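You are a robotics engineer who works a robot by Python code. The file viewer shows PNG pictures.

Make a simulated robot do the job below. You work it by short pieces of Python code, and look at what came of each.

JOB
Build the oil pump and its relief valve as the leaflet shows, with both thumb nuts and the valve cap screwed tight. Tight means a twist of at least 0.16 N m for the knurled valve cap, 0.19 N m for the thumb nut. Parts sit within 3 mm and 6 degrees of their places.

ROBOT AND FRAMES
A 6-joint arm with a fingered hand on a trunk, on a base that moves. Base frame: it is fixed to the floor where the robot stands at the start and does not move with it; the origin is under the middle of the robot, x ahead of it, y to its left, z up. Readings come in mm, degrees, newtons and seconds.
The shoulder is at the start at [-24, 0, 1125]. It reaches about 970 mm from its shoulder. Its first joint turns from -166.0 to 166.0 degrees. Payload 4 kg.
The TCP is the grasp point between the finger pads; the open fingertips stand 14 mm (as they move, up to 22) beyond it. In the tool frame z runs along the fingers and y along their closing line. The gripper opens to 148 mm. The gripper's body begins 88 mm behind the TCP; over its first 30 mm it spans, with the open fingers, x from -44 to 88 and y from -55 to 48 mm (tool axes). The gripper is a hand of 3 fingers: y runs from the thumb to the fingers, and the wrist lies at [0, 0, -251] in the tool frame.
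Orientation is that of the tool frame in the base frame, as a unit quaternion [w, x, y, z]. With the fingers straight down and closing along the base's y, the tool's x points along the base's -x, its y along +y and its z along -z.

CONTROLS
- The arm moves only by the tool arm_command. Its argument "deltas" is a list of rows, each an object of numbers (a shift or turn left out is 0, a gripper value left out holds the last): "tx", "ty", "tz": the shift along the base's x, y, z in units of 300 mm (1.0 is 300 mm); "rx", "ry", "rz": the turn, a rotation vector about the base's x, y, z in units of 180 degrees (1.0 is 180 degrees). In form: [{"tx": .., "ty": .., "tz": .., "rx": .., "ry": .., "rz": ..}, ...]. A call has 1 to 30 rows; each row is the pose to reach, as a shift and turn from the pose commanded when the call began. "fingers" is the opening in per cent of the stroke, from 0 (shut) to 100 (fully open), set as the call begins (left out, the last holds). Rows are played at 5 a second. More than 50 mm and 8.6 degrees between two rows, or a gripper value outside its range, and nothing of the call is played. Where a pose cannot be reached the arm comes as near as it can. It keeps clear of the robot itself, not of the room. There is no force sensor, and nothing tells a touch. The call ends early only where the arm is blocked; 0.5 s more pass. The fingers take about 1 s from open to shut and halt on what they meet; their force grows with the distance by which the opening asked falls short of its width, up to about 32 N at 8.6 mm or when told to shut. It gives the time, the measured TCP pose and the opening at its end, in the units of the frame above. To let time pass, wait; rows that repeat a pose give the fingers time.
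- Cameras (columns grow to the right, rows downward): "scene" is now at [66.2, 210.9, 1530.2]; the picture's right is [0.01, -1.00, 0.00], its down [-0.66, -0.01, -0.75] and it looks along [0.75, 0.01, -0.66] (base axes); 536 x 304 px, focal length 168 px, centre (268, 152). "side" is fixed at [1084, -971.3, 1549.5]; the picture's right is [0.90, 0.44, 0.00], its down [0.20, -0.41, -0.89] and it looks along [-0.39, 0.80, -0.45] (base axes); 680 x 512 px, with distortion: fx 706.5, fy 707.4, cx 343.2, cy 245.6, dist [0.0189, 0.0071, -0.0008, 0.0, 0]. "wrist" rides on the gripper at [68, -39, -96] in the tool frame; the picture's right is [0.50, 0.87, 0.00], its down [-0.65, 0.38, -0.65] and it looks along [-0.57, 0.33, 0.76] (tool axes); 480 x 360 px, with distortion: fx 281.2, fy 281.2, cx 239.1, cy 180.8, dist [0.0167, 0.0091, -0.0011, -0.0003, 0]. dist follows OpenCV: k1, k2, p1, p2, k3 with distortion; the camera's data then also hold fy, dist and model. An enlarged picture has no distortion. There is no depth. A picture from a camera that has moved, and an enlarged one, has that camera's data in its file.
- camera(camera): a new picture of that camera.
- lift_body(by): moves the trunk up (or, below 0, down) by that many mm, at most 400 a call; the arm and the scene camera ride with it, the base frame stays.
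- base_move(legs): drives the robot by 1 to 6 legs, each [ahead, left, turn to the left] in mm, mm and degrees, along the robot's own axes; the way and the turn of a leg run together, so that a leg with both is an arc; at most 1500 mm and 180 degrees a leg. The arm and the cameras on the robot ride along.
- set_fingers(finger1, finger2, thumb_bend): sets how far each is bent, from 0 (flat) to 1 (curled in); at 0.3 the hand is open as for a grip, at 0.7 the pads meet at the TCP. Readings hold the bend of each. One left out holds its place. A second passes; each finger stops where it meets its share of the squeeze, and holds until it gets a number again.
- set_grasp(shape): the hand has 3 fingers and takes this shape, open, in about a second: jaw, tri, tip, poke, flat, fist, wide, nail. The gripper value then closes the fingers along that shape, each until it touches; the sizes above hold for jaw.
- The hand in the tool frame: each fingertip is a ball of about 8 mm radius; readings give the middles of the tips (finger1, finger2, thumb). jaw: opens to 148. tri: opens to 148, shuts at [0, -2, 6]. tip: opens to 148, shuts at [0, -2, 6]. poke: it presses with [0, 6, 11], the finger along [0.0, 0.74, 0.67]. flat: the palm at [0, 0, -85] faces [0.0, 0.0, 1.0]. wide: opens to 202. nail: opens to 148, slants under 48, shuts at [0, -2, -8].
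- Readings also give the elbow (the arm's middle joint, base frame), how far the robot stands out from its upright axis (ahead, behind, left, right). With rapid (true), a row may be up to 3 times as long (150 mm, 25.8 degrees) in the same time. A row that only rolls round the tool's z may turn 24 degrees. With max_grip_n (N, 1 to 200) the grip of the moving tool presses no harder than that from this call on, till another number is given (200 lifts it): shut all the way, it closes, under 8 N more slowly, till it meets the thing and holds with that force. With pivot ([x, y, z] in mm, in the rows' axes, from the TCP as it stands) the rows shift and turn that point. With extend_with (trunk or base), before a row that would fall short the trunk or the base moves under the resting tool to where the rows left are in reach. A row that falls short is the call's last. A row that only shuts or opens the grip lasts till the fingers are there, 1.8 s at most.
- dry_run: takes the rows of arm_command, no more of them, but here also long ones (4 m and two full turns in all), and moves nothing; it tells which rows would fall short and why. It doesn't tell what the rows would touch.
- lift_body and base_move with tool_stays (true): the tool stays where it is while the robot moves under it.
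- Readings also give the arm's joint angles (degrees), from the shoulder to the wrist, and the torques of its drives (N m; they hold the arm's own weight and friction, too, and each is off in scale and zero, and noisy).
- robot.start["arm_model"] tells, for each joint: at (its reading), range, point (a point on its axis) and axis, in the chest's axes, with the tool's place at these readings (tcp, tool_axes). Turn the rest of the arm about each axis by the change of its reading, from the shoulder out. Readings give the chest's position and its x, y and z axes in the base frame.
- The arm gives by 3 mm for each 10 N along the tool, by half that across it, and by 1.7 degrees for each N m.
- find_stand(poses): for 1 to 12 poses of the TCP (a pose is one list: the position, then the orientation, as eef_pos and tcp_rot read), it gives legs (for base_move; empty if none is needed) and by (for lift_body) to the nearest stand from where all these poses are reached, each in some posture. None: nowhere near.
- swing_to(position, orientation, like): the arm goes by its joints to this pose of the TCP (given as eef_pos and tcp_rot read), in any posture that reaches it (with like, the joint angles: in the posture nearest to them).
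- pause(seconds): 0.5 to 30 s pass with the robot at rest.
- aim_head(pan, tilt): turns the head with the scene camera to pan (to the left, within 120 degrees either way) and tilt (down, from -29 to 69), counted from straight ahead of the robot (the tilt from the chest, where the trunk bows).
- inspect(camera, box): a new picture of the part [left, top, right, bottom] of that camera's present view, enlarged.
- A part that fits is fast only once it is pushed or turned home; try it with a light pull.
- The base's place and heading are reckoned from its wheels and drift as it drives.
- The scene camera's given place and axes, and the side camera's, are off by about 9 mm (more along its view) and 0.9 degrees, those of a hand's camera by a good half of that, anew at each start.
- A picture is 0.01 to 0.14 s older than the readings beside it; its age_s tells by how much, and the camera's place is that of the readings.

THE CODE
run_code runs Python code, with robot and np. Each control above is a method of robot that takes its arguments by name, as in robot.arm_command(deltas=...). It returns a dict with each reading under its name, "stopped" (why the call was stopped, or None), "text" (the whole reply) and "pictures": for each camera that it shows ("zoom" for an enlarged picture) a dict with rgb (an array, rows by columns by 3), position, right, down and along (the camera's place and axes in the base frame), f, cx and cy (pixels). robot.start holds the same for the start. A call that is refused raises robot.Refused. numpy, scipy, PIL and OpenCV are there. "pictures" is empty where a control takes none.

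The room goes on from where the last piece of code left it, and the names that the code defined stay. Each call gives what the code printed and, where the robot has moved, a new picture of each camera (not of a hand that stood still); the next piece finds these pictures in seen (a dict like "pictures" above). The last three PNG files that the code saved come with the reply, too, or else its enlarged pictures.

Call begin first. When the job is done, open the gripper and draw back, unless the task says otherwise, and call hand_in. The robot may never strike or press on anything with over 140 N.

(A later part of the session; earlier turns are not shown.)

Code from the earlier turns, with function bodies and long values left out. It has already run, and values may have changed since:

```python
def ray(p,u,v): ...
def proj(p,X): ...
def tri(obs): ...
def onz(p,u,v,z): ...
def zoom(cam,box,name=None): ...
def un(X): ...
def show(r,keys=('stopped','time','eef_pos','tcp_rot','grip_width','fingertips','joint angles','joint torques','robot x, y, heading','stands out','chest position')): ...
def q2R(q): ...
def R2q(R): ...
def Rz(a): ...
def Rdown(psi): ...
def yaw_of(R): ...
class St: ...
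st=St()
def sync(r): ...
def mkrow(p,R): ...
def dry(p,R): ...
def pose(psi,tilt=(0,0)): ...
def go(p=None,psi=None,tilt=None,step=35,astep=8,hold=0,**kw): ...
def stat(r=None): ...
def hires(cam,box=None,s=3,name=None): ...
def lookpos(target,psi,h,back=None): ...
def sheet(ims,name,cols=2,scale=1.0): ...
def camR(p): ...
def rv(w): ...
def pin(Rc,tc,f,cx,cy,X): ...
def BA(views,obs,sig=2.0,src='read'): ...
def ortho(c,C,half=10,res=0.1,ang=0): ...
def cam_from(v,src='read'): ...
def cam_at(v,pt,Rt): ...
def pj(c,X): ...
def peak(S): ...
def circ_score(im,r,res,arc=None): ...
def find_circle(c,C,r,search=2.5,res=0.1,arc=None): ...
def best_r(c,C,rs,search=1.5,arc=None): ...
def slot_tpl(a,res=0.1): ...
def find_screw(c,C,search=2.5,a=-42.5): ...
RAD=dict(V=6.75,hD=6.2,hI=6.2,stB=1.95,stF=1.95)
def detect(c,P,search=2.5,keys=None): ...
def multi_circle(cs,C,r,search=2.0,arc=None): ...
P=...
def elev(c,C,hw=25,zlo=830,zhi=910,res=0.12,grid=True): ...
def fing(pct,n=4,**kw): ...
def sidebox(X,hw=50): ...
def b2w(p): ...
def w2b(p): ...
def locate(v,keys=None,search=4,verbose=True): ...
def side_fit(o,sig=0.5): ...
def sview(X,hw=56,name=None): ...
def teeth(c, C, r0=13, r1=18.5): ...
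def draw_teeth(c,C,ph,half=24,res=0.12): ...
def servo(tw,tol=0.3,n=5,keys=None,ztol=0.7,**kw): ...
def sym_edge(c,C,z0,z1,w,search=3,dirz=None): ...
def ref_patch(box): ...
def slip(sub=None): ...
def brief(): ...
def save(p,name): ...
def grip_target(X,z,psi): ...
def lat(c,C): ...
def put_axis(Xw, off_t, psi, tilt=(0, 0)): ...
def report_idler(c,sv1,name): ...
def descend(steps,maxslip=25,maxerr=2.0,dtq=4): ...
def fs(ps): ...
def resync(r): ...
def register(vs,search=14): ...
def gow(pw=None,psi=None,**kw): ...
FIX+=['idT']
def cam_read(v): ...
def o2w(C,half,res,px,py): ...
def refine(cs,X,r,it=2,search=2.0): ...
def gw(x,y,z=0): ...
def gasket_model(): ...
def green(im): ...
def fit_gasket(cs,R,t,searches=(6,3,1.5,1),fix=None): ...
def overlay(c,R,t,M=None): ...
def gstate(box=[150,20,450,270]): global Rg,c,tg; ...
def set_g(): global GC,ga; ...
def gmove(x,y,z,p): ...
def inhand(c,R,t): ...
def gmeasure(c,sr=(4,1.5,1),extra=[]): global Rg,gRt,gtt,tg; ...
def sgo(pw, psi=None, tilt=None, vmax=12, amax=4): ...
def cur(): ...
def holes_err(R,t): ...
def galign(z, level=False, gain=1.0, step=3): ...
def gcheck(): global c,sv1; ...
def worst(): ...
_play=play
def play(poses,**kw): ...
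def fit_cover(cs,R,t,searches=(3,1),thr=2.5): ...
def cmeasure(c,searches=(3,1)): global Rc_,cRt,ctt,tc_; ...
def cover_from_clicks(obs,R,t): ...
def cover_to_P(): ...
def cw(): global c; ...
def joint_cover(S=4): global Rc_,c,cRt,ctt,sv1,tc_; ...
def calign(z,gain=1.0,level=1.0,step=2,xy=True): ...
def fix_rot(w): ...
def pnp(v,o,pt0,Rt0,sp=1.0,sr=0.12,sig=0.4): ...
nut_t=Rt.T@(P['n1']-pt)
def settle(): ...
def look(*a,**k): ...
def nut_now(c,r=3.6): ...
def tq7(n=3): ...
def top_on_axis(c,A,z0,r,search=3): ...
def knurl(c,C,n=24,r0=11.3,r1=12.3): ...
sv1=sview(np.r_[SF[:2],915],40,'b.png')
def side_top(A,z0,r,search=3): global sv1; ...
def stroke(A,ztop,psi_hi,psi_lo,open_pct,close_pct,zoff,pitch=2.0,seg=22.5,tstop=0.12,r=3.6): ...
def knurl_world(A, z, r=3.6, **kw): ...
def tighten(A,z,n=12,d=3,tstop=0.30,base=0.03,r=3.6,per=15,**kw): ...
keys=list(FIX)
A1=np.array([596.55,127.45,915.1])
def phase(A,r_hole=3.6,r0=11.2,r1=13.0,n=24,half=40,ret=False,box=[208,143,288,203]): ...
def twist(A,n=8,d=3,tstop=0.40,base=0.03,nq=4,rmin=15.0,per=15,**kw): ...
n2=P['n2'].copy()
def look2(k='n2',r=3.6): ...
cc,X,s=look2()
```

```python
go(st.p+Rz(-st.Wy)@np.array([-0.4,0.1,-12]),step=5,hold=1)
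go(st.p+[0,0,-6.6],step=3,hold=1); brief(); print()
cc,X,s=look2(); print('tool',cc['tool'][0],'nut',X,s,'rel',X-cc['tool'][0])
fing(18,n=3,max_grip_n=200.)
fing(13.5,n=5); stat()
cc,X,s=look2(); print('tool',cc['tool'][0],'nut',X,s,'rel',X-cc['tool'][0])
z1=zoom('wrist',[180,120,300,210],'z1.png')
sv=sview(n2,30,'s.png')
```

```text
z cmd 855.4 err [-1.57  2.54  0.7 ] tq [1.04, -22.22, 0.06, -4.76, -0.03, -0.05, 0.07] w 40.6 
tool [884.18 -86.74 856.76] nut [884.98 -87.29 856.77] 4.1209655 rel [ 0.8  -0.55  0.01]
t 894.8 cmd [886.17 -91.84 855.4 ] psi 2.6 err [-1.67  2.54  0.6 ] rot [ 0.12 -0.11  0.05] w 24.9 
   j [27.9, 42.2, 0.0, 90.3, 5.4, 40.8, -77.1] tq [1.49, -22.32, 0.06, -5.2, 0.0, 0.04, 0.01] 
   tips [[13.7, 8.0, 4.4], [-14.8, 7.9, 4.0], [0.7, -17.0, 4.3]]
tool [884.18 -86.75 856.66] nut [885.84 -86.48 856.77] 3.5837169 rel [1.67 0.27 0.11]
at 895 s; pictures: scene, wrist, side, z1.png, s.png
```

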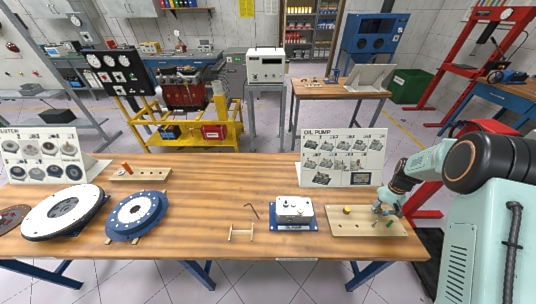

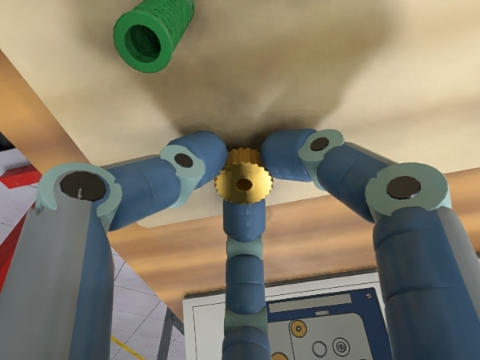

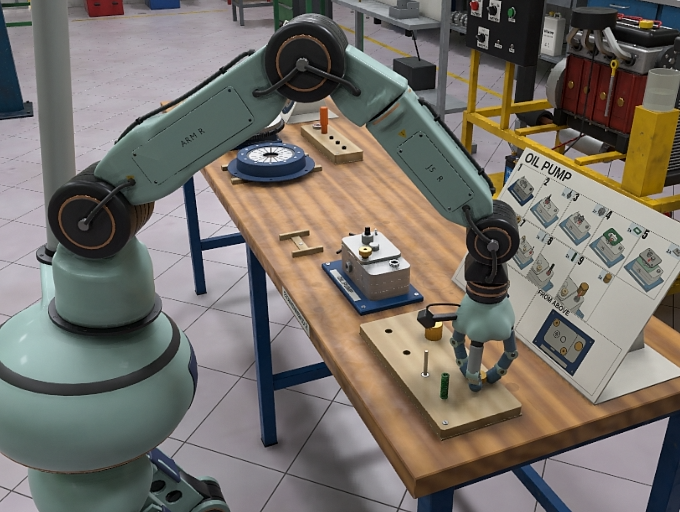

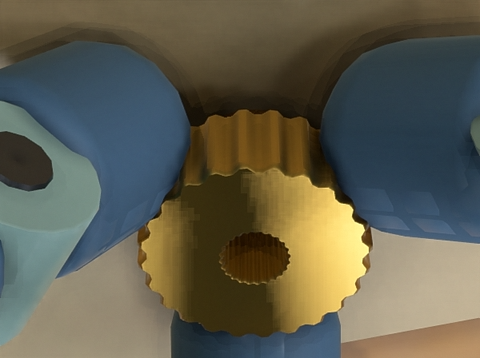

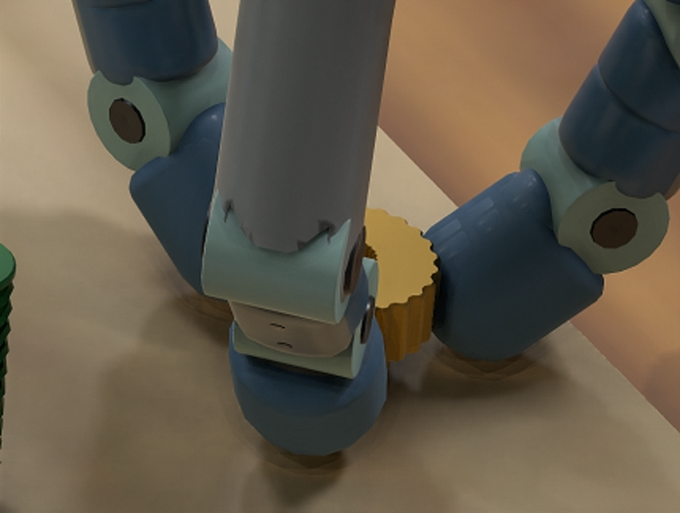

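```python
FIX.remove('n2'); keys=list(FIX)
ref_patch([200,140,290,210]); st.sub=(150,130,330,300)
go(st.p+[0,0,6],step=2); print(slip())
go(st.p+[0,0,30],step=8); print(slip())
sgo([n2[0],n2[1],980],vmax=25)
sB=P['stB']
sgo([sB[0],sB[1],980],psi=77,vmax=30,amax=5); print(slip())
sgo([sB[0],sB[1],945],vmax=12)
c=look(keys); pt,Rt=c['tool']
sv=sview(pt+[0,0,-15],30,'s.png')
X,e=refine([c,sv],pt+[0,0,0.7],3.6,it=3,search=2.5); print('nut',X,e,'tool frame',Rt.T@(X-pt))
z1=zoom('wrist',[180,100,300,210],'z1.png')
stat()
```

```text
[ 0.17 -0.33  1.  ]
[ 0.11 -0.28  1.  ]
[23.74 13.79  0.9 ]
tool [577.32 227.38 944.87] -cmd [-1.63  1.22  0.88] rot [ 0.01  0.13 -0.42] sd [0.11 0.31 0.45] {'sFL': 0.0, 'stB': 0.0}
nut [578.18 227.71 946.51] [0.05 0.05] tool frame [-0.52 -0.76 -1.64]
t 905.8 cmd [581.56 225.77 944.  ] psi 76.6 err [-2.36  0.93  1.4 ] rot [ 0.02  0.16 -0.14] w 25.5 
   j [-19.1, 32.0, 0.0, 91.6, -3.2, 49.4, -98.2] tq [-0.76, -21.1, 0.04, -6.07, 0.01, 0.02, 0.05] 
   tips [[14.0, 7.4, 4.3], [-14.7, 7.5, 4.0], [0.2, -16.2, 4.4]]
at 906 s; pictures: scene, wrist, side, s.png, z1.png
```

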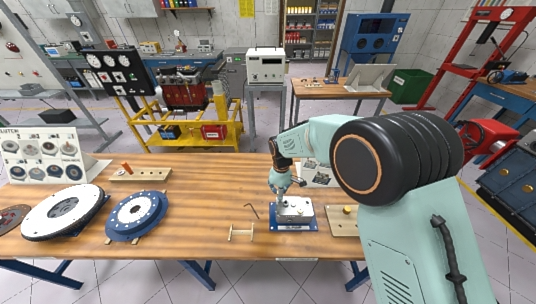

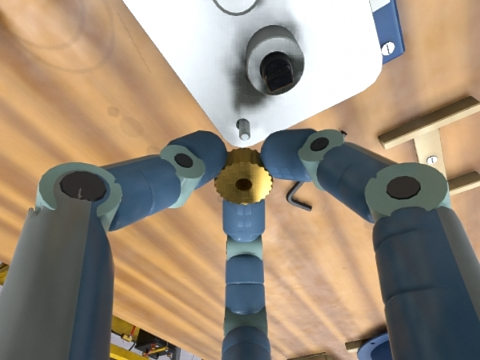

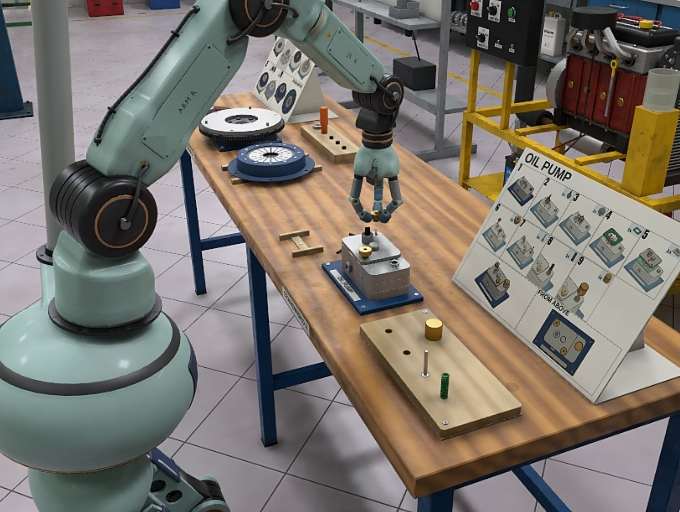

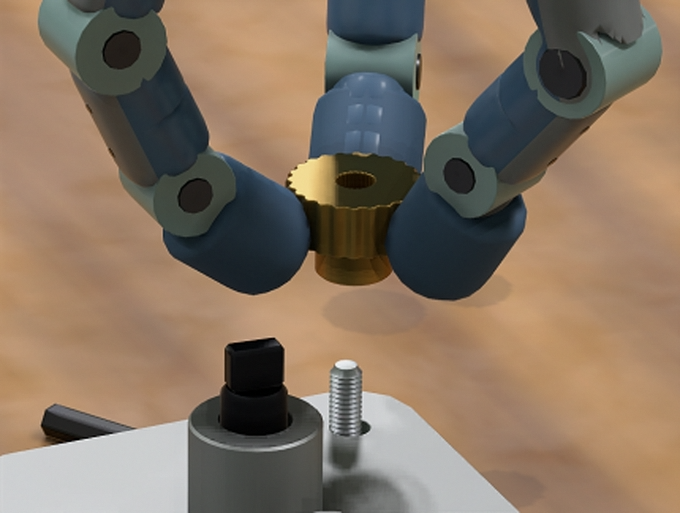

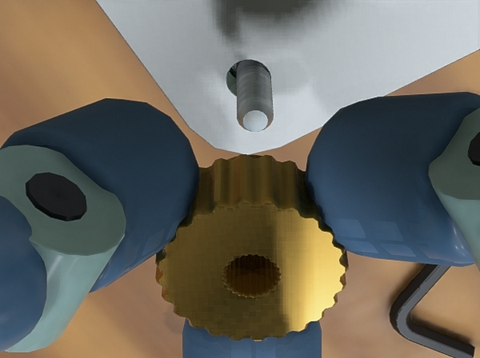

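```python
nut_t=Rt.T@(X-pt)
def nut_check(A,name=None):
    global sv
    c=look(keys,verbose=False); pt,Rt=c['tool']
    sv=sview(pt+[0,0,-12],26,name)
    X,e=refine([c,sv],pt+Rt@nut_t,3.6,it=3,search=2.0)
    o,w,ed=sym_edge(sv,np.r_[A[:2],X[2]-15],X[2]-18.5,X[2]-15.5,7.0)
    print('tool',pt,'nut',X,'off',(X-A)[:2],e,'in tool',Rt.T@(X-pt),'| top lateral %.2f neck lateral %.2f (w %.2f)'%((X-A)@ed,o,w))
    return X
X=nut_check(sB)
go(st.p+Rz(-st.Wy)@np.r_[(sB-X)[:2],931-X[2]],step=4,hold=1)
X=nut_check(sB,'s.png')
z1=zoom('wrist',[180,100,300,210],'z1.png'); brief()
```

```text
tool [577.33 227.39 944.95] nut [578.13 227.65 946.62] off [1.05 0.49] [0.03 0.03] in tool [-0.43 -0.71 -1.68] | top lateral 1.15 neck lateral 1.04 (w 6.80)
few features ['sFL']
tool [576.33 227.3  930.47] nut [576.64 229.1  930.11] off [-0.44  1.94] [0.05 0.05] in tool [-1.83  0.11  0.36] | top lateral 0.32 neck lateral 0.30 (w 7.05)
z cmd 928.4 err [-0.81  1.11  1.92] tq [-0.79, -20.69, 0.16, -5.83, -0.01, 0.06, 0.04] w 25.6
at 908 s; pictures: scene, wrist, side, s.png, z1.png
```

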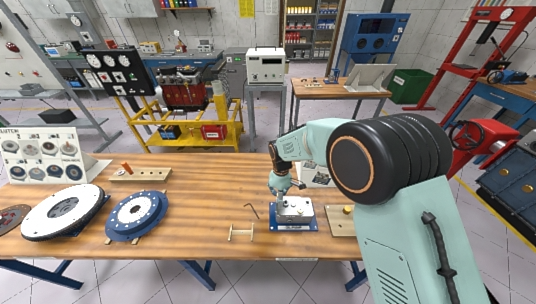

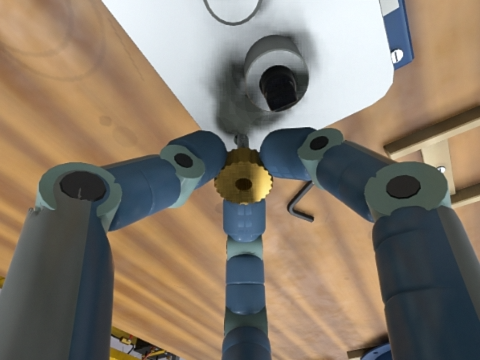

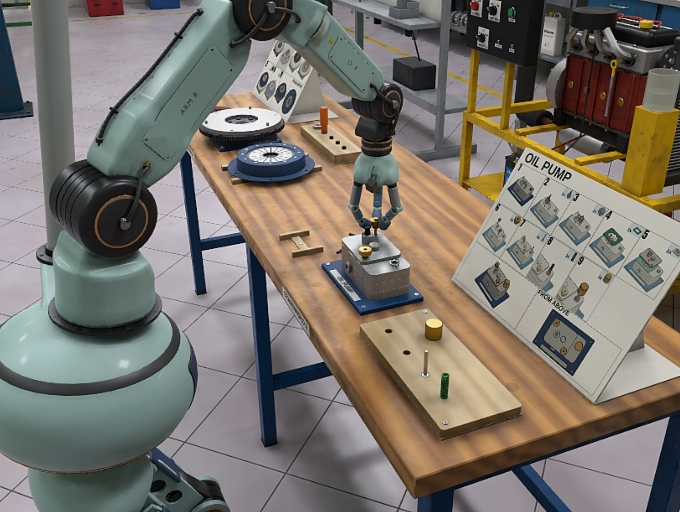

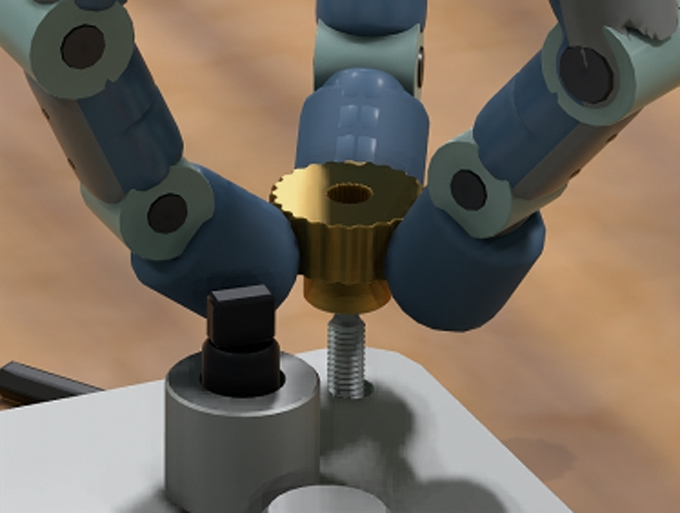

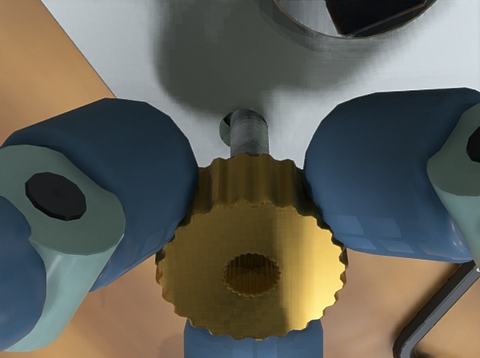

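```python
for k,z,r in [('cbI',908.45,9.0),('cbD',916.35,6.52),('cbD',916.35,11.05),('ch2',897.45,3.68),('stB',909.96,1.95)]:
    X,s=find_circle(c,np.r_[P[k][:2],z],r,4); print(k,r,X,X-np.r_[P[k][:2],z],round(s,1))
    if r==11.05: P['bD']=X.copy()
    if r==6.52: P['bH']=X.copy(); RAD['bH']=6.52
keys=[k for k in FIX if k!='stB']+['bD','bH']
c2=look(keys)
X=nut_check(sB)
# stud flanks in the wrist picture
print(sym_edge(c2,np.r_[sB[:2],903],900,904,3.0), sym_edge(sv,np.r_[sB[:2],903],901,906,3.0))
```

```text
cbI 9.0 [599.09 166.42 908.45] [ 1.31 -0.12  0.  ] 2.5
cbD 6.52 [576.01 188.06 916.35] [ 1.36 -0.18  0.  ] 4.3
cbD 11.05 [575.28 188.41 916.35] [0.63 0.16 0.  ] 3.4
ch2 3.68 [578.05 227.07 897.45] [ 1.24 -0.11  0.  ] 5.3
stB 1.95 [577.08 227.16 909.96] [0. 0. 0.] 6.0
tool [576.48 226.92 929.83] -cmd [-1.42  1.25  1.45] rot [-0.03  0.04 -0.51] sd [0.22 0.23 0.64] {'sFL': 0.0, 'bH': 0.0}
tool [576.47 226.92 929.82] nut [577.18 227.58 931.02] off [0.1  0.42] [0.07 0.07] in tool [-0.81 -0.54 -1.2 ] | top lateral 0.25 neck lateral 0.30 (w 7.10)
(0.14, 2.95, array([0.95, 0.31, 0.  ])) (0.0, 2.95, array([0.93, 0.38, 0.  ]))
at 909 s; pictures: scene, wrist, side, 3235_zoom.png, 3236_zoom.png, 3237_zoom.png
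```

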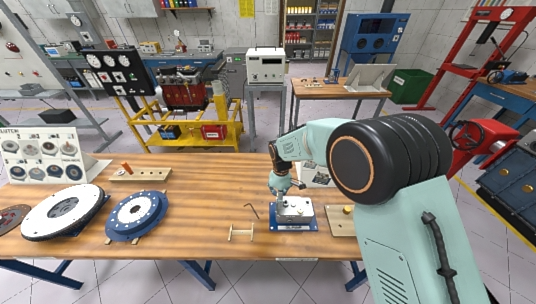

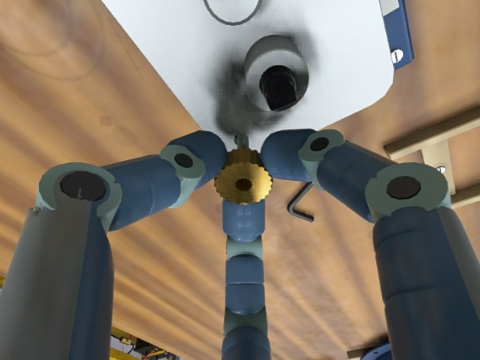

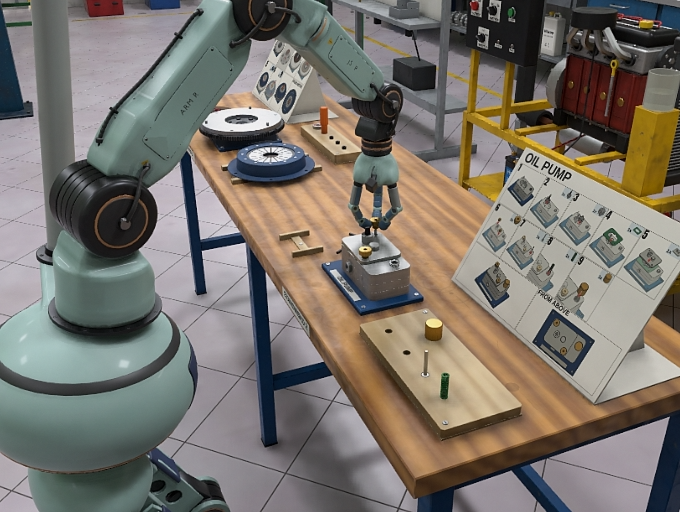

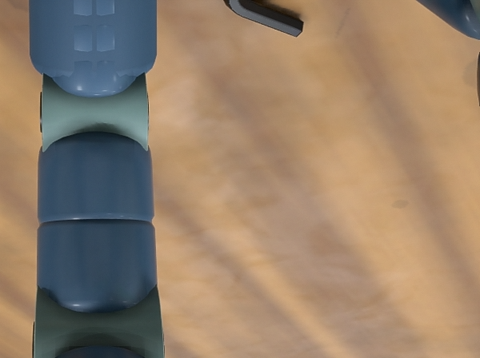

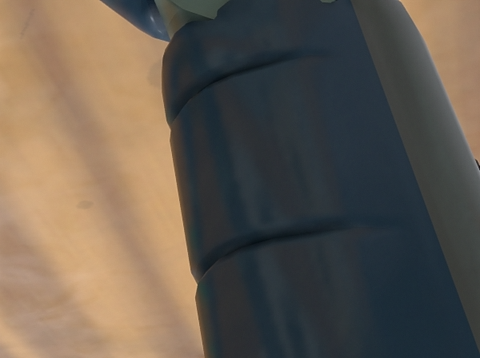

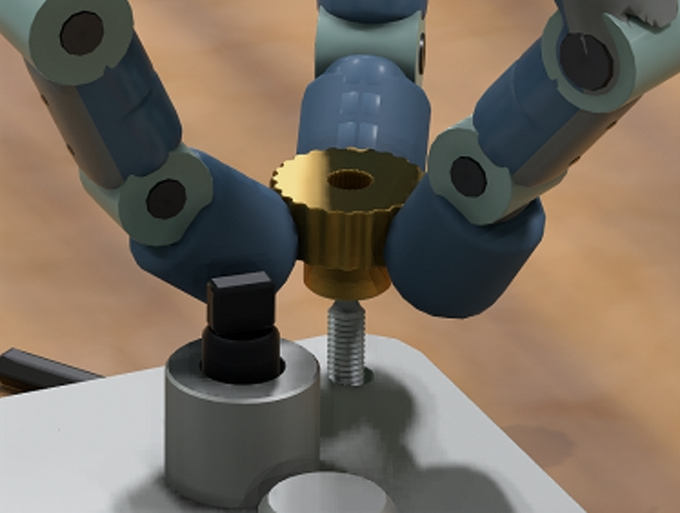

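```python
go(st.p+[-0.1,-0.3,0],psi=70,hold=1)
ref_patch([200,140,290,210]); st.sub=(150,130,330,300)
descend([2,1.5,1.5,1.5,1.5,1.5])
X=nut_check(sB,'s.png')
z1=zoom('wrist',[180,100,300,210],'z1.png')
```

```text
z cmd 926.4 err [-0.61  1.41  0.82] tq [-1.21, -20.61, 0.11, -6.02, -0.04, 0.11, 0.06] w 25.6 [-0.05  0.03  1.  ]
z cmd 924.9 err [-2.21  0.11  1.12] tq [-0.54, -20.67, 0.15, -5.7, 0.03, -0.05, 0.03] w 25.6 [-0.01  0.06  1.  ]
z cmd 923.4 err [-1.11  0.61  2.52] tq [-0.74, -21.07, 0.17, -5.74, -0.01, -0.04, 0.02] w 25.1 [-1.83 -2.31  0.99]
halt
tool [576.48 226.42 924.68] nut [577.49 226.58 926.03] off [ 0.41 -0.58] [0.13 0.13] in tool [-0.5  -0.89 -1.35] | top lateral 0.17 neck lateral -2.90 (w 7.40)
at 912 s; pictures: scene, wrist, side, s.png, z1.png
```

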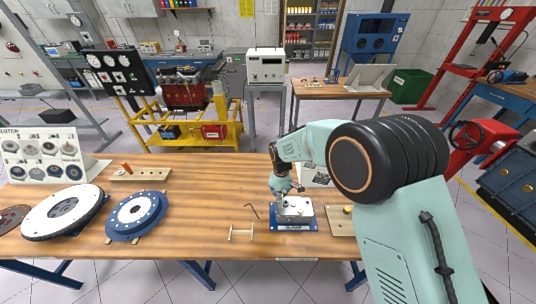

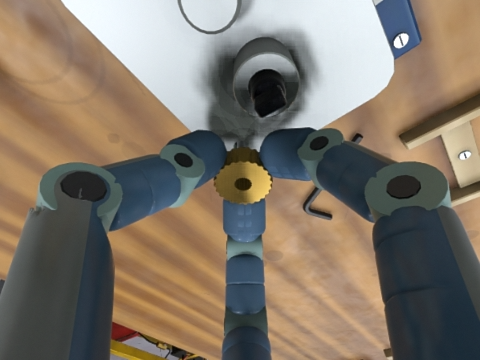

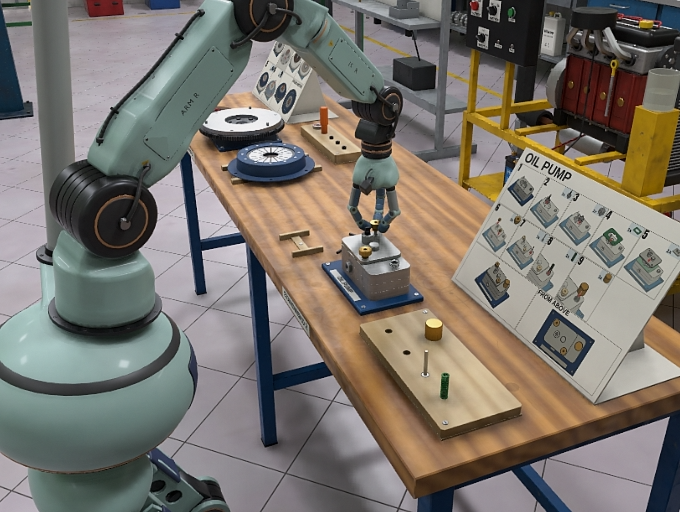

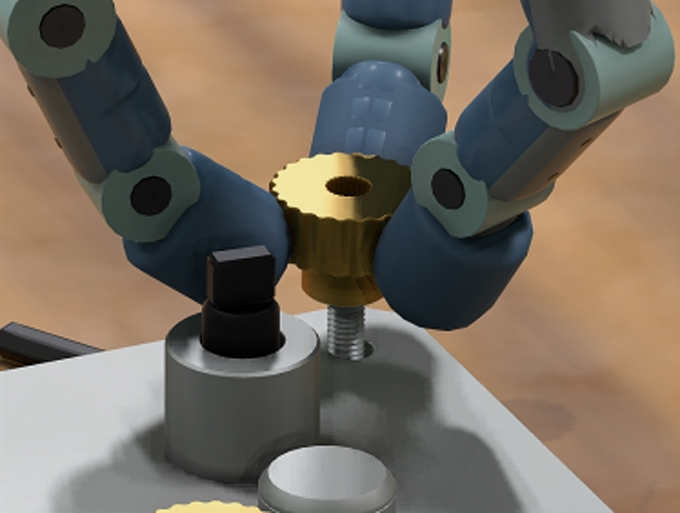

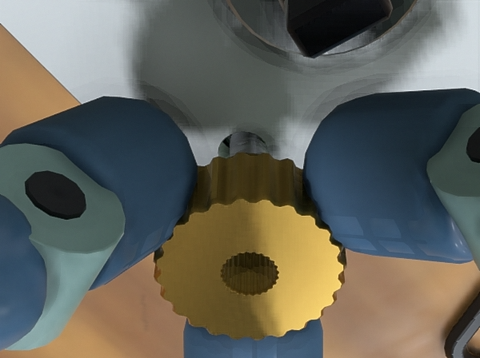

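```python
descend([1.5,1.5,1.5,1.2,1.0],maxerr=3.5,dtq=2)
X=nut_check(sB,'s.png')
z1=zoom('wrist',[180,100,300,210],'z1.png')
```

```text
z cmd 921.9 err [-2.31 -0.09  1.02] tq [-0.68, -20.96, 0.15, -5.78, -0.01, 0.01, 0.01] w 25.0 [-2.07 -3.53  0.99]
z cmd 920.4 err [-1.51  0.51  0.72] tq [-0.8, -21.11, 0.14, -5.64, 0.0, -0.02, 0.04] w 25.0 [-2.07 -3.53  0.99]
z cmd 918.9 err [-0.71  0.11  1.42] tq [-0.72, -21.02, 0.39, -5.82, 0.0, -0.06, 0.03] w 25.0 [-2.07 -3.54  0.99]
z cmd 917.7 err [-1.01  2.01  2.62] tq [-0.49, -20.12, 0.08, -4.57, -0.02, 0.46, 0.03] w 25.1 [-2.96 -1.12  0.99]
z cmd 916.7 err [-0.61  0.91  1.92] tq [0.4, -21.08, 0.01, -4.54, -0.29, 0.63, 0.04] w 25.1 [-1.28 -0.51  0.99]
tool [576.4  226.6  918.06] nut [576.97 227.52 919.06] off [-0.11  0.36] [0.15 0.15] in tool [-1.06 -0.22 -1.  ] | top lateral 0.03 neck lateral -3.00 (w 7.40)
at 915 s; pictures: scene, wrist, side, s.png, z1.png
```

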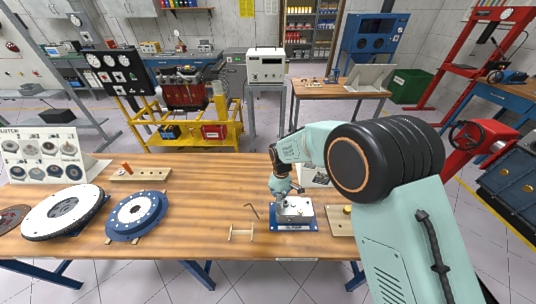

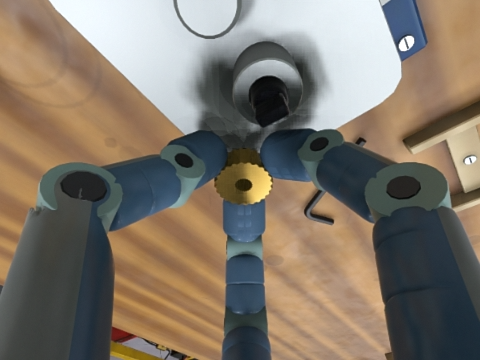

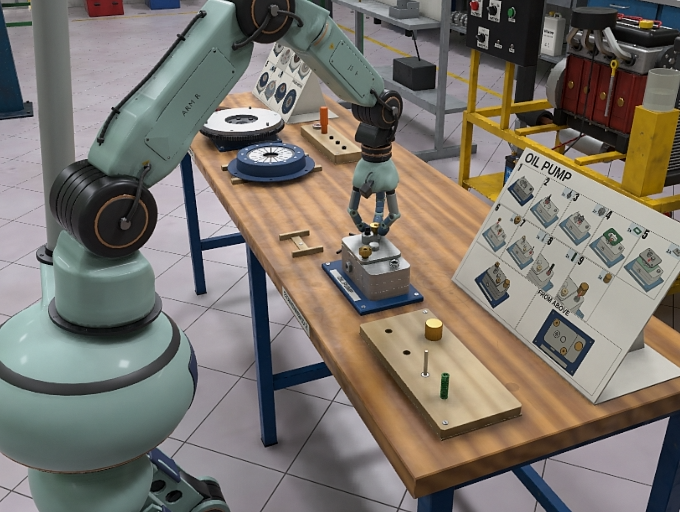

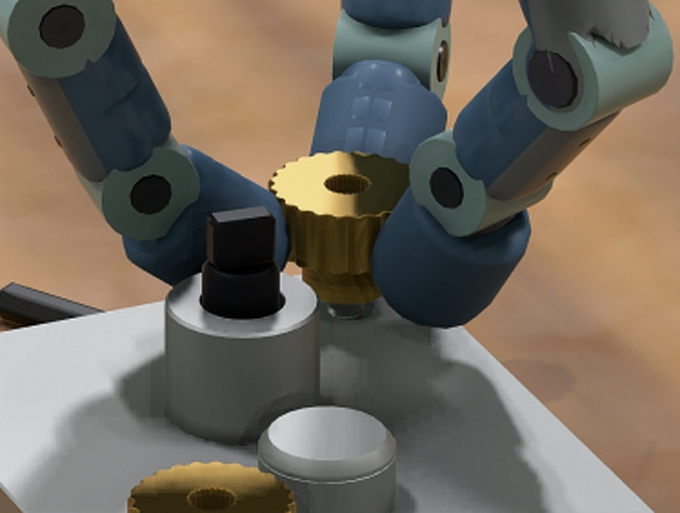

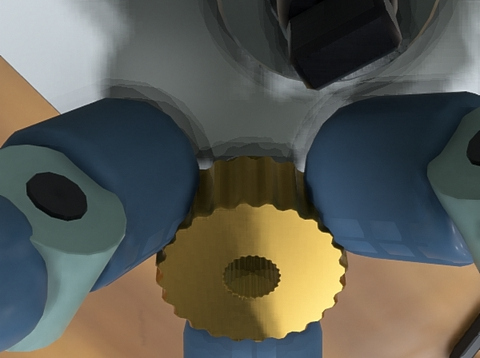

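```python
A2=np.array([sB[0],sB[1],919.2])
go(st.p+[0,0,-0.1],psi=37,astep=6); brief(); print()
fing(21,n=4)
go(st.p+[0,0,0.8],psi=77,hold=1)
c=look(keys); print(side_top(A2,919.1,3.6)); X,s=find_circle(c,A2,3.6,2); print(X,s)
save(sv1,'s.png'); z1=zoom('wrist',[160,80,320,210],'z1.png'); stat()
```

```text
z cmd 916.6 err [-0.61  1.11  1.92] tq [1.13, -20.22, 0.14, -5.25, -0.41, 0.61, 0.08] w 25.3 
tool [576.73 226.57 918.68] -cmd [-1.06  1.21  1.31] rot [-0.05  0.12 -0.35] sd [0.26 0.24 0.61] {'sFL': 0.0, 'bH': 0.0}
(np.float64(918.9997838479729), np.float64(0.0005547939653617653), np.float32(3.2747684))
[577.11 227.34 919.2 ] 2.543911
t 920.2 cmd [580.41 224.99 917.38] psi 77.0 err [-0.61  0.71  1.12] rot [0.   0.   0.18] w 30.1 
   j [-19.0, 34.2, 0.0, 92.6, -3.2, 46.2, -98.7] tq [-0.52, -20.84, 0.08, -5.66, -0.06, 0.02, 0.08] 
   tips [[16.5, 10.2, 4.0], [-18.0, 9.2, 3.7], [0.1, -19.9, 5.2]]
at 920 s; pictures: scene, wrist, side, s.png, z1.png
```

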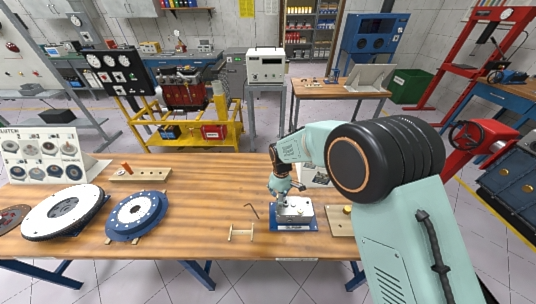

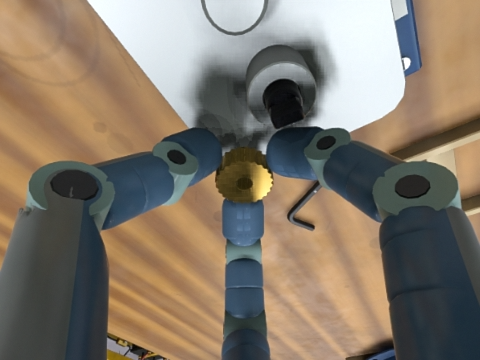

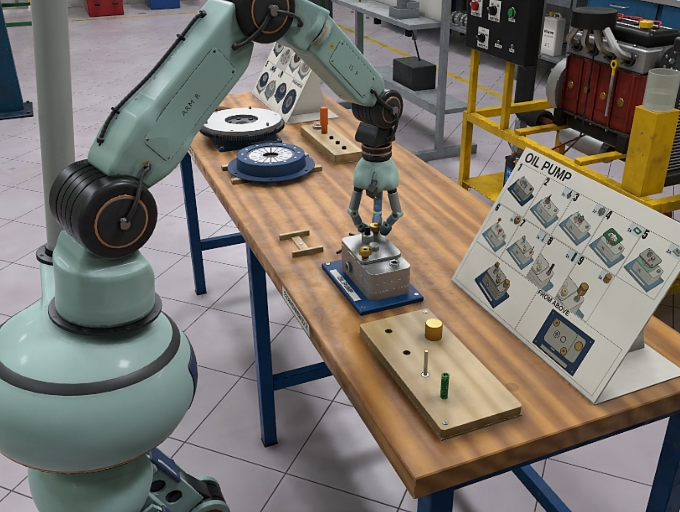

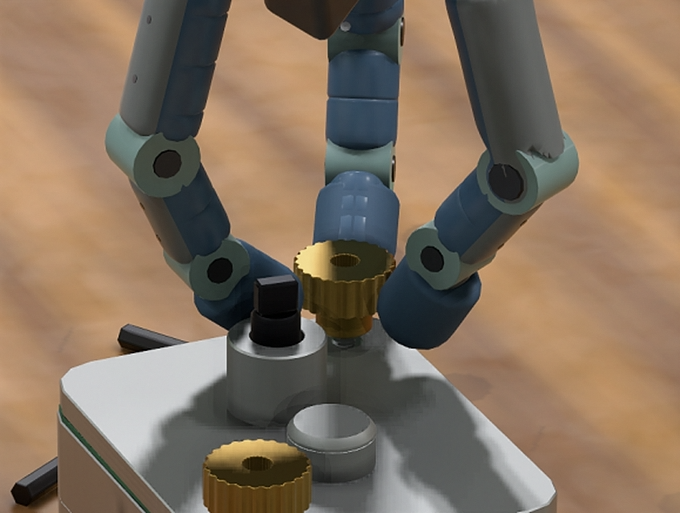

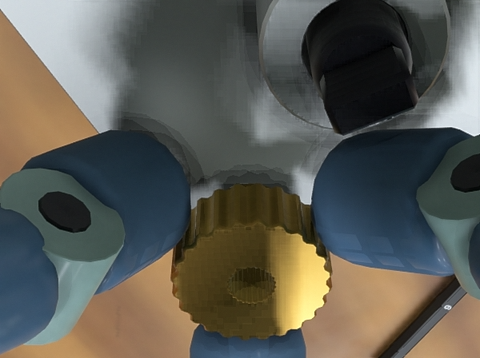

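```python
go(st.p+[0.35,0.55,0])
ztop=919.0
for i in range(9):
    hit=stroke(A2,ztop,77,37,23,13.5,-1.0,pitch=1.0,seg=20,tstop=0.14); ztop-=40/360; print()
    if hit: break
fing(24,n=3); go(psi=77,hold=1)
c=look(keys); print(side_top(A2,ztop,3.6), side_top(A2,ztop,12.2))
save(sv1,'s.png'); z1=zoom('wrist',[160,80,320,210],'z1.png'); stat()
```

```text
tq7 [0.02, 0.0] tq2 -22.68 w 22.0 
tq7 [0.0, 0.01] tq2 -20.94 w 24.4 
tq7 [0.06, 0.07] tq2 -21.22 w 23.3 
tq7 [0.05, 0.01] tq2 -20.97 w 22.7 
tq7 [0.07, 0.04] tq2 -20.56 w 23.5 
tq7 [0.03, 0.06] tq2 -23.12 w 22.2 
tq7 [0.06, 0.04] tq2 -22.25 w 22.3 
tq7 [0.08, 0.03] tq2 -23.89 w 23.8 
tq7 [0.02, 0.01] tq2 -21.55 w 22.2 
few features ['bH']
(np.float64(918.0149836859907), np.float64(0.04319246607308909), np.float32(3.4741058)) (np.float64(918.2945632134994), np.float64(0.053839111492425526), np.float32(2.8239918))
t 987.6 cmd [580.76 225.54 917.  ] psi 77.0 err [0.14 0.76 0.6 ] rot [-0.09 -0.07 -0.24] w 36.3 
   j [-19.1, 34.5, 0.0, 92.3, -3.5, 46.3, -98.3] tq [-0.71, -20.71, 0.05, -5.63, 0.01, 0.0, 0.06] 
   tips [[22.0, 13.2, 5.5], [-22.3, 12.7, 6.2], [-0.3, -25.6, 6.3]]
at 988 s; pictures: scene, wrist, side, s.png, z1.png
```

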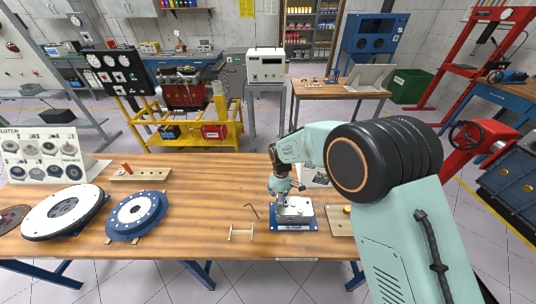

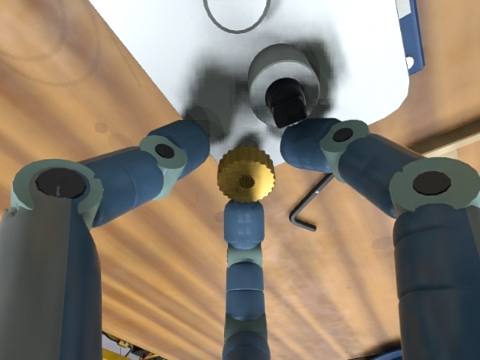

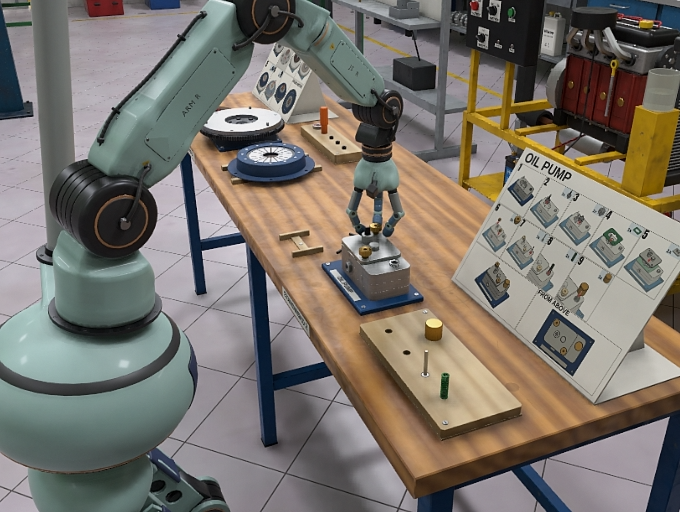

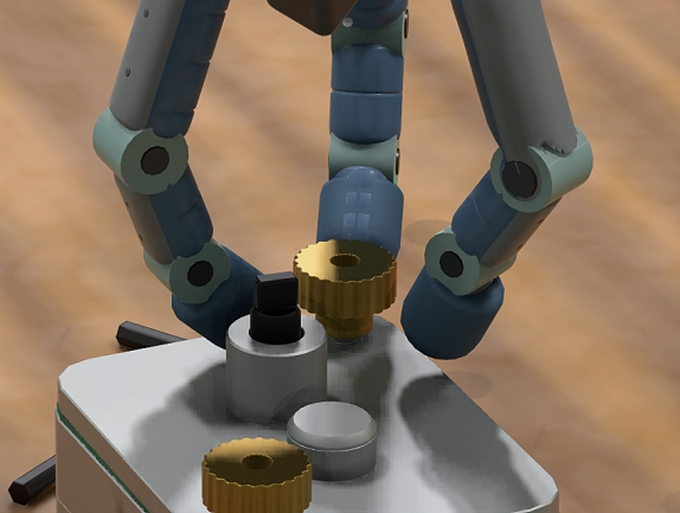

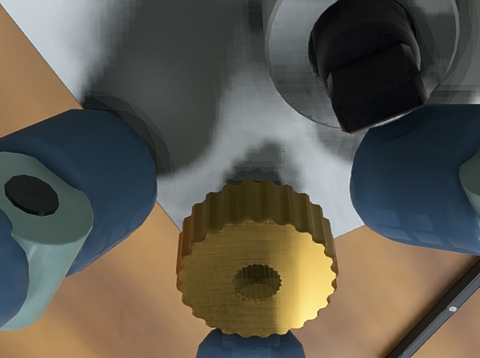

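```python
ztop=918.0
for i in range(23):
    hit=stroke(A2,ztop,77,37,23,13.5,-0.7,pitch=1.0,seg=20,tstop=0.14); ztop-=40/360; print()
    if hit: break
fing(24,n=3); go(psi=77,hold=1)
print(ztop,side_top(A2,ztop,3.6), side_top(A2,ztop,12.2))
save(sv1,'s.png'); z1=zoom('wrist',[160,80,320,210],'z1.png'); stat()
```

```text
tq7 [0.01, -0.01] tq2 -20.93 w 23.5 
tq7 [0.0, 0.02] tq2 -22.14 w 24.1 
tq7 [0.06, 0.06] tq2 -20.63 w 24.0 
tq7 [0.06, 0.02] tq2 -20.59 w 24.8 
tq7 [0.12, 0.05] tq2 -22.45 w 23.2 
tq7 [0.02, 0.05] tq2 -22.75 w 24.1 
tq7 [0.02, 0.06] tq2 -21.59 w 23.1 
tq7 [0.08, 0.06] tq2 -20.98 w 21.7 
tq7 [0.07, -0.01] tq2 -21.36 w 23.7 
tq7 [0.05, 0.04] tq2 -20.65 w 23.1 
tq7 [0.08, 0.01] tq2 -21.34 w 24.6 
tq7 [-0.01, 0.08] tq2 -21.23 w 22.2 
tq7 [0.06, 0.05] tq2 -23.22 w 25.4 
tq7 [0.04, 0.01] tq2 -22.6 w 23.9 
tq7 [0.06, 0.07] tq2 -22.23 w 22.3 
tq7 [0.01, 0.03] tq2 -21.92 w 23.4 
tq7 [0.1, -0.01] tq2 -20.99 w 23.2 
tq7 [0.07, 0.06] tq2 -22.46 w 22.8 
tq7 [-0.02, 0.05] tq2 -20.84 w 24.2 
tq7 [0.04, 0.05] tq2 -23.51 w 24.4 
tq7 [0.09, 0.07] tq2 -23.68 w 24.0 
tq7 [0.08, 0.02] tq2 -20.5 w 22.0 
tq7 [0.06, 0.08] tq2 -22.75 w 24.1 
915.444444444445 (np.float64(915.5947085592436), np.float64(0.04551984230674202), np.float32(3.4308887)) (np.float64(915.6645001016299), np.float64(0.13242745781194137), np.float32(2.9227304))
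t 1153.5 cmd [580.76 225.54 914.74] psi 77.0 err [ 0.14  1.16 -2.14] rot [-0.18 -0.14  0.09] w 33.7 
   j [-19.1, 34.9, 0.0, 92.3, -3.8, 45.9, -98.3] tq [-1.09, -21.23, 0.22, -5.33, -0.04, -0.07, 0.07] 
   tips [[21.9, 12.7, 6.3], [-22.4, 13.2, 6.1], [0.2, -26.2, 6.1]]
at 1154 s; pictures: scene, wrist, side, s.png, z1.png
```

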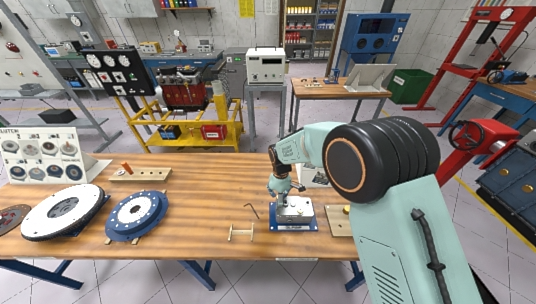

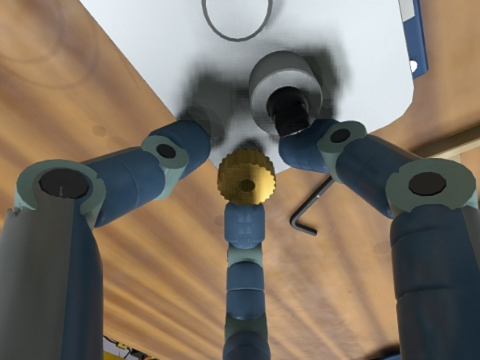

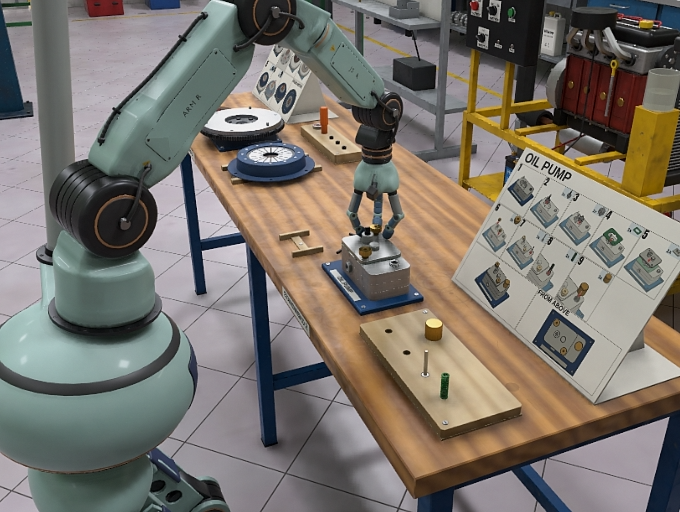

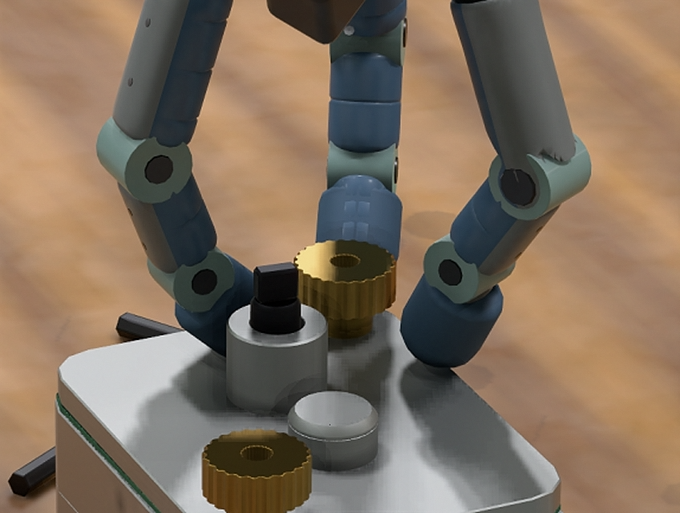

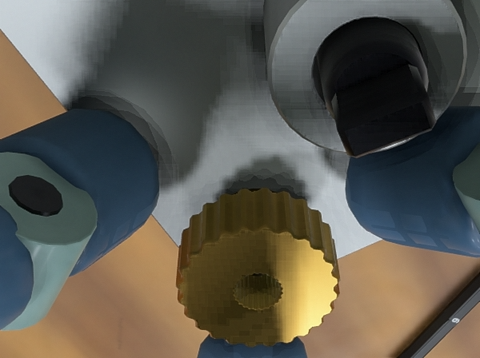

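```python
ztop=915.55
go(st.p+[0,0,3],hold=1)
A2=np.array([sB[0],sB[1],915.3])
for i in range(6):
    hit=stroke(A2,ztop,77,37,23,12,0.0,pitch=1.0,seg=8,tstop=0.11); ztop-=40/360; print(st.r['eef_pos'][2]-st.p[2], st.r['fingertips'])
    if hit: break
print(phase(A2))
print(ztop,side_top(A2,ztop,3.6))
save(sv1,'s.png'); z1=zoom('wrist',[160,80,320,210],'z1.png'); stat()
```

```text
tq7 [0.02, 0.01, 0.08, 0.07, 0.09] tq2 -21.3 w 21.3 -0.7388888888887095 [[14.7, 9.1, 5.4], [-14.2, 8.9, 4.9], [0.0, -16.0, 5.4]]
tq7 [-0.01, 0.06, 0.0, 0.06, -0.02] tq2 -20.91 w 19.8 -1.1277777777776237 [[12.2, 7.0, 3.9], [-13.9, 6.7, 5.2], [0.1, -13.9, 4.4]]
time: 1179.8
eef_pos: [579.4, 226.6, 924.9]
tcp_rot: [0.005, -0.507, 0.862, 0.002]
grip_width: 21.1
shape: tri
bend: [0.73, 0.73, 0.66]
fingertips: [[3.9, 2.7, -1.0], [-5.5, 2.6, 0.0], [-0.9, -8.2, 0.0]]
joint angles: [-19.1, 33.9, 0.0, 92.3, -3.5, 46.4, -82.3]
joint torques: [0.27, -8.86, 0.32, 0.75, -0.08, -0.16, 0.07]
elbow: [475.8, -32.2, 1382.1]
joints allow a turn about the tool's z of: [250.0, -90.0]
trunk travel left (down, up): [-276.0, 41.0]
robot x, y, heading: [368.6, -258.0, 47.0]
s
Traceback (most recent call last):
  File "code101", line 5, in <module>
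    hit=stroke(A2,ztop,77,37,23,12,0.0,pitch=1.0,seg=8,tstop=0.11); ztop-=40/360; print(st.r['eef_pos'][2]-st.p[2], st.r['fingertips'])
  File "code72", line 11, in stroke
    go(st.p+[0,0,-pitch*d/360],psi=st.psi-d,astep=6); tq.append(st.r['joint torques'][6])
    ~~^^^^^^^^^^^^^^^^^^^^^^^^^^^^^^^^^^^^^^^^^^^^^^
  File "code9", line 33, in go
    return play(ps,**kw)
  File "code56", line 8, in play
    if e>9 or a>4: print(r['text'][:500]); raise RuntimeError('short by %.1f mm %.1f deg'%(e,a))
                                           ^^^^^^^^^^^^^^^^^^^^^^^^^^^^^^^^^^^^^^^^^^^^^^^^^^^^^
RuntimeError: short by 9.8 mm 0.6 deg
at 1180 s; pictures: scene, wrist, side
```

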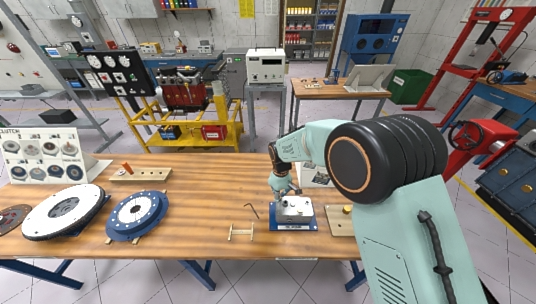

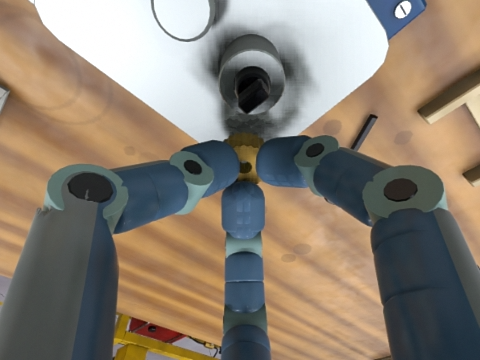

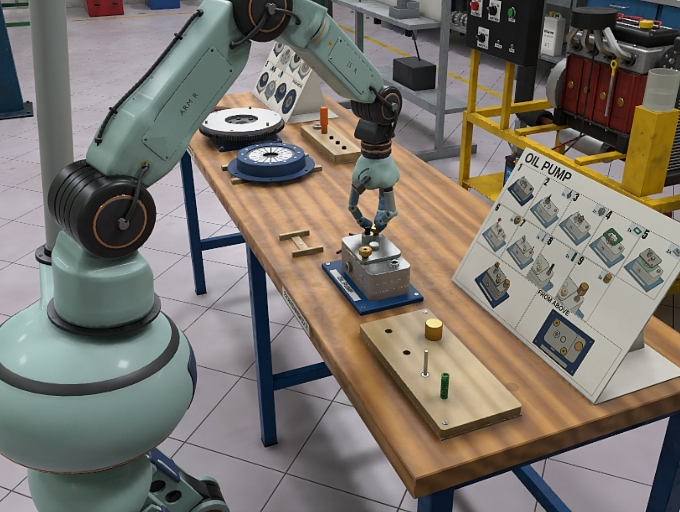

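```python
print(st.r['stopped'], st.p, st.psi)
r=robot.pause(seconds=0.5); print(r['text'][:900])
```

```text
None [580.76 225.54 915.28] 61.0
time: 1180.3
eef_pos: [580.1, 226.3, 926.2]
tcp_rot: [0.004, -0.507, 0.862, 0.001]
grip_width: 17.3
shape: tri
bend: [0.72, 0.72, 0.66]
fingertips: [[7.0, 4.3, 1.2], [-6.3, 3.6, 0.9], [-0.2, -10.3, 0.8]]
joint angles: [-19.1, 33.7, 0.0, 92.3, -3.7, 46.6, -82.2]
joint torques: [-1.13, -6.3, 0.17, 0.31, 0.4, -0.65, 0.02]
elbow: [475.8, -32.2, 1382.1]
trunk travel left (down, up): [-276.0, 41.0]
robot x, y, heading: [368.7, -258.0, 47.0]
stands out: [553.0, 279.0, 332.0, 260.0]
chest position: [334.4, -300.3, 1130.0]
chest axes: [[0.6737, 0.7275, -0.1297], [-0.7337, 0.6795, 0.0009], [0.0887, 0.0946, 0.9916]]
head pan, tilt: [0.5, 41.1]
at 1180 s; pictures: scene, wrist, side
```

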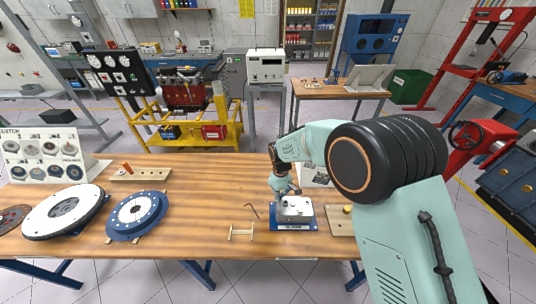

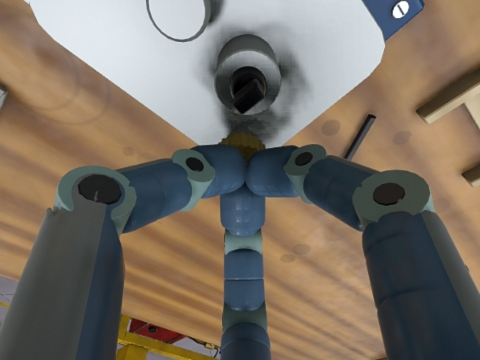

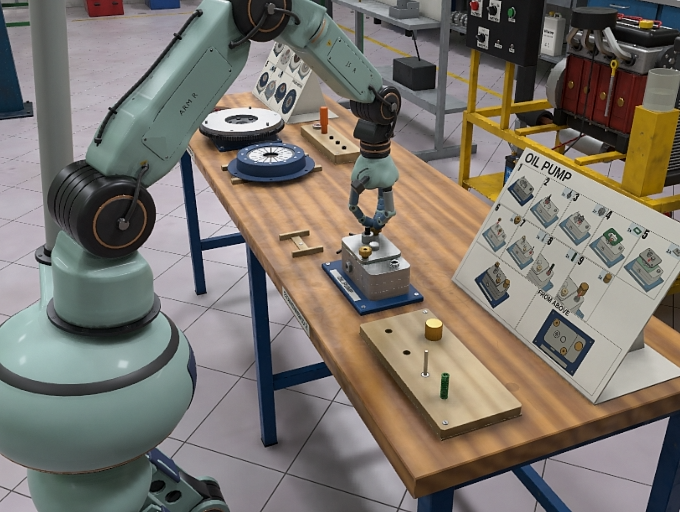

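```python
r=_play([(st.p+[0,0,k*22/4],st.psi,st.tilt) for k in range(1,5)]+[(st.p+[0,0,22],st.psi,st.tilt)]); stat()
fing(24,n=4); stat()
go(psi=77,hold=1)
print(side_top(A2,915.2,3.6), side_top(A2,915.2,12.2))
save(sv1,'s.png'); z1=zoom('wrist',[160,80,320,210],'z1.png')
```

```text
t 1181.4 cmd [580.76 225.54 937.28] psi 61.0 err [-0.76 -0.14 -0.78] rot [-0.16  0.04 -0.07] w 18.1 
   j [-19.1, 32.6, 0.0, 92.3, -3.5, 48.0, -82.5] tq [-0.87, -20.06, 0.17, -5.69, 0.03, 0.07, -0.01] 
   tips [[14.2, 8.9, 6.0], [-14.7, 8.2, 5.8], [0.0, -17.1, 5.4]]
t 1182.8 cmd [580.76 225.54 937.28] psi 61.0 err [-0.66  0.06 -0.98] rot [-0.1  -0.06  0.18] w 35.3 
   j [-19.1, 32.6, 0.0, 92.3, -3.5, 48.0, -82.5] tq [-0.73, -20.4, 0.02, -5.79, 0.04, 0.03, 0.02] 
   tips [[21.8, 12.3, 6.0], [-21.5, 13.4, 6.1], [-0.3, -26.3, 5.3]]
(np.float64(915.3893920146365), np.float64(0.18253794683217073), np.float32(3.647422)) (np.float64(915.6815161828034), np.float64(0.08356091625057888), np.float32(3.1212997))
at 1184 s; pictures: scene, wrist, side, s.png, z1.png
```

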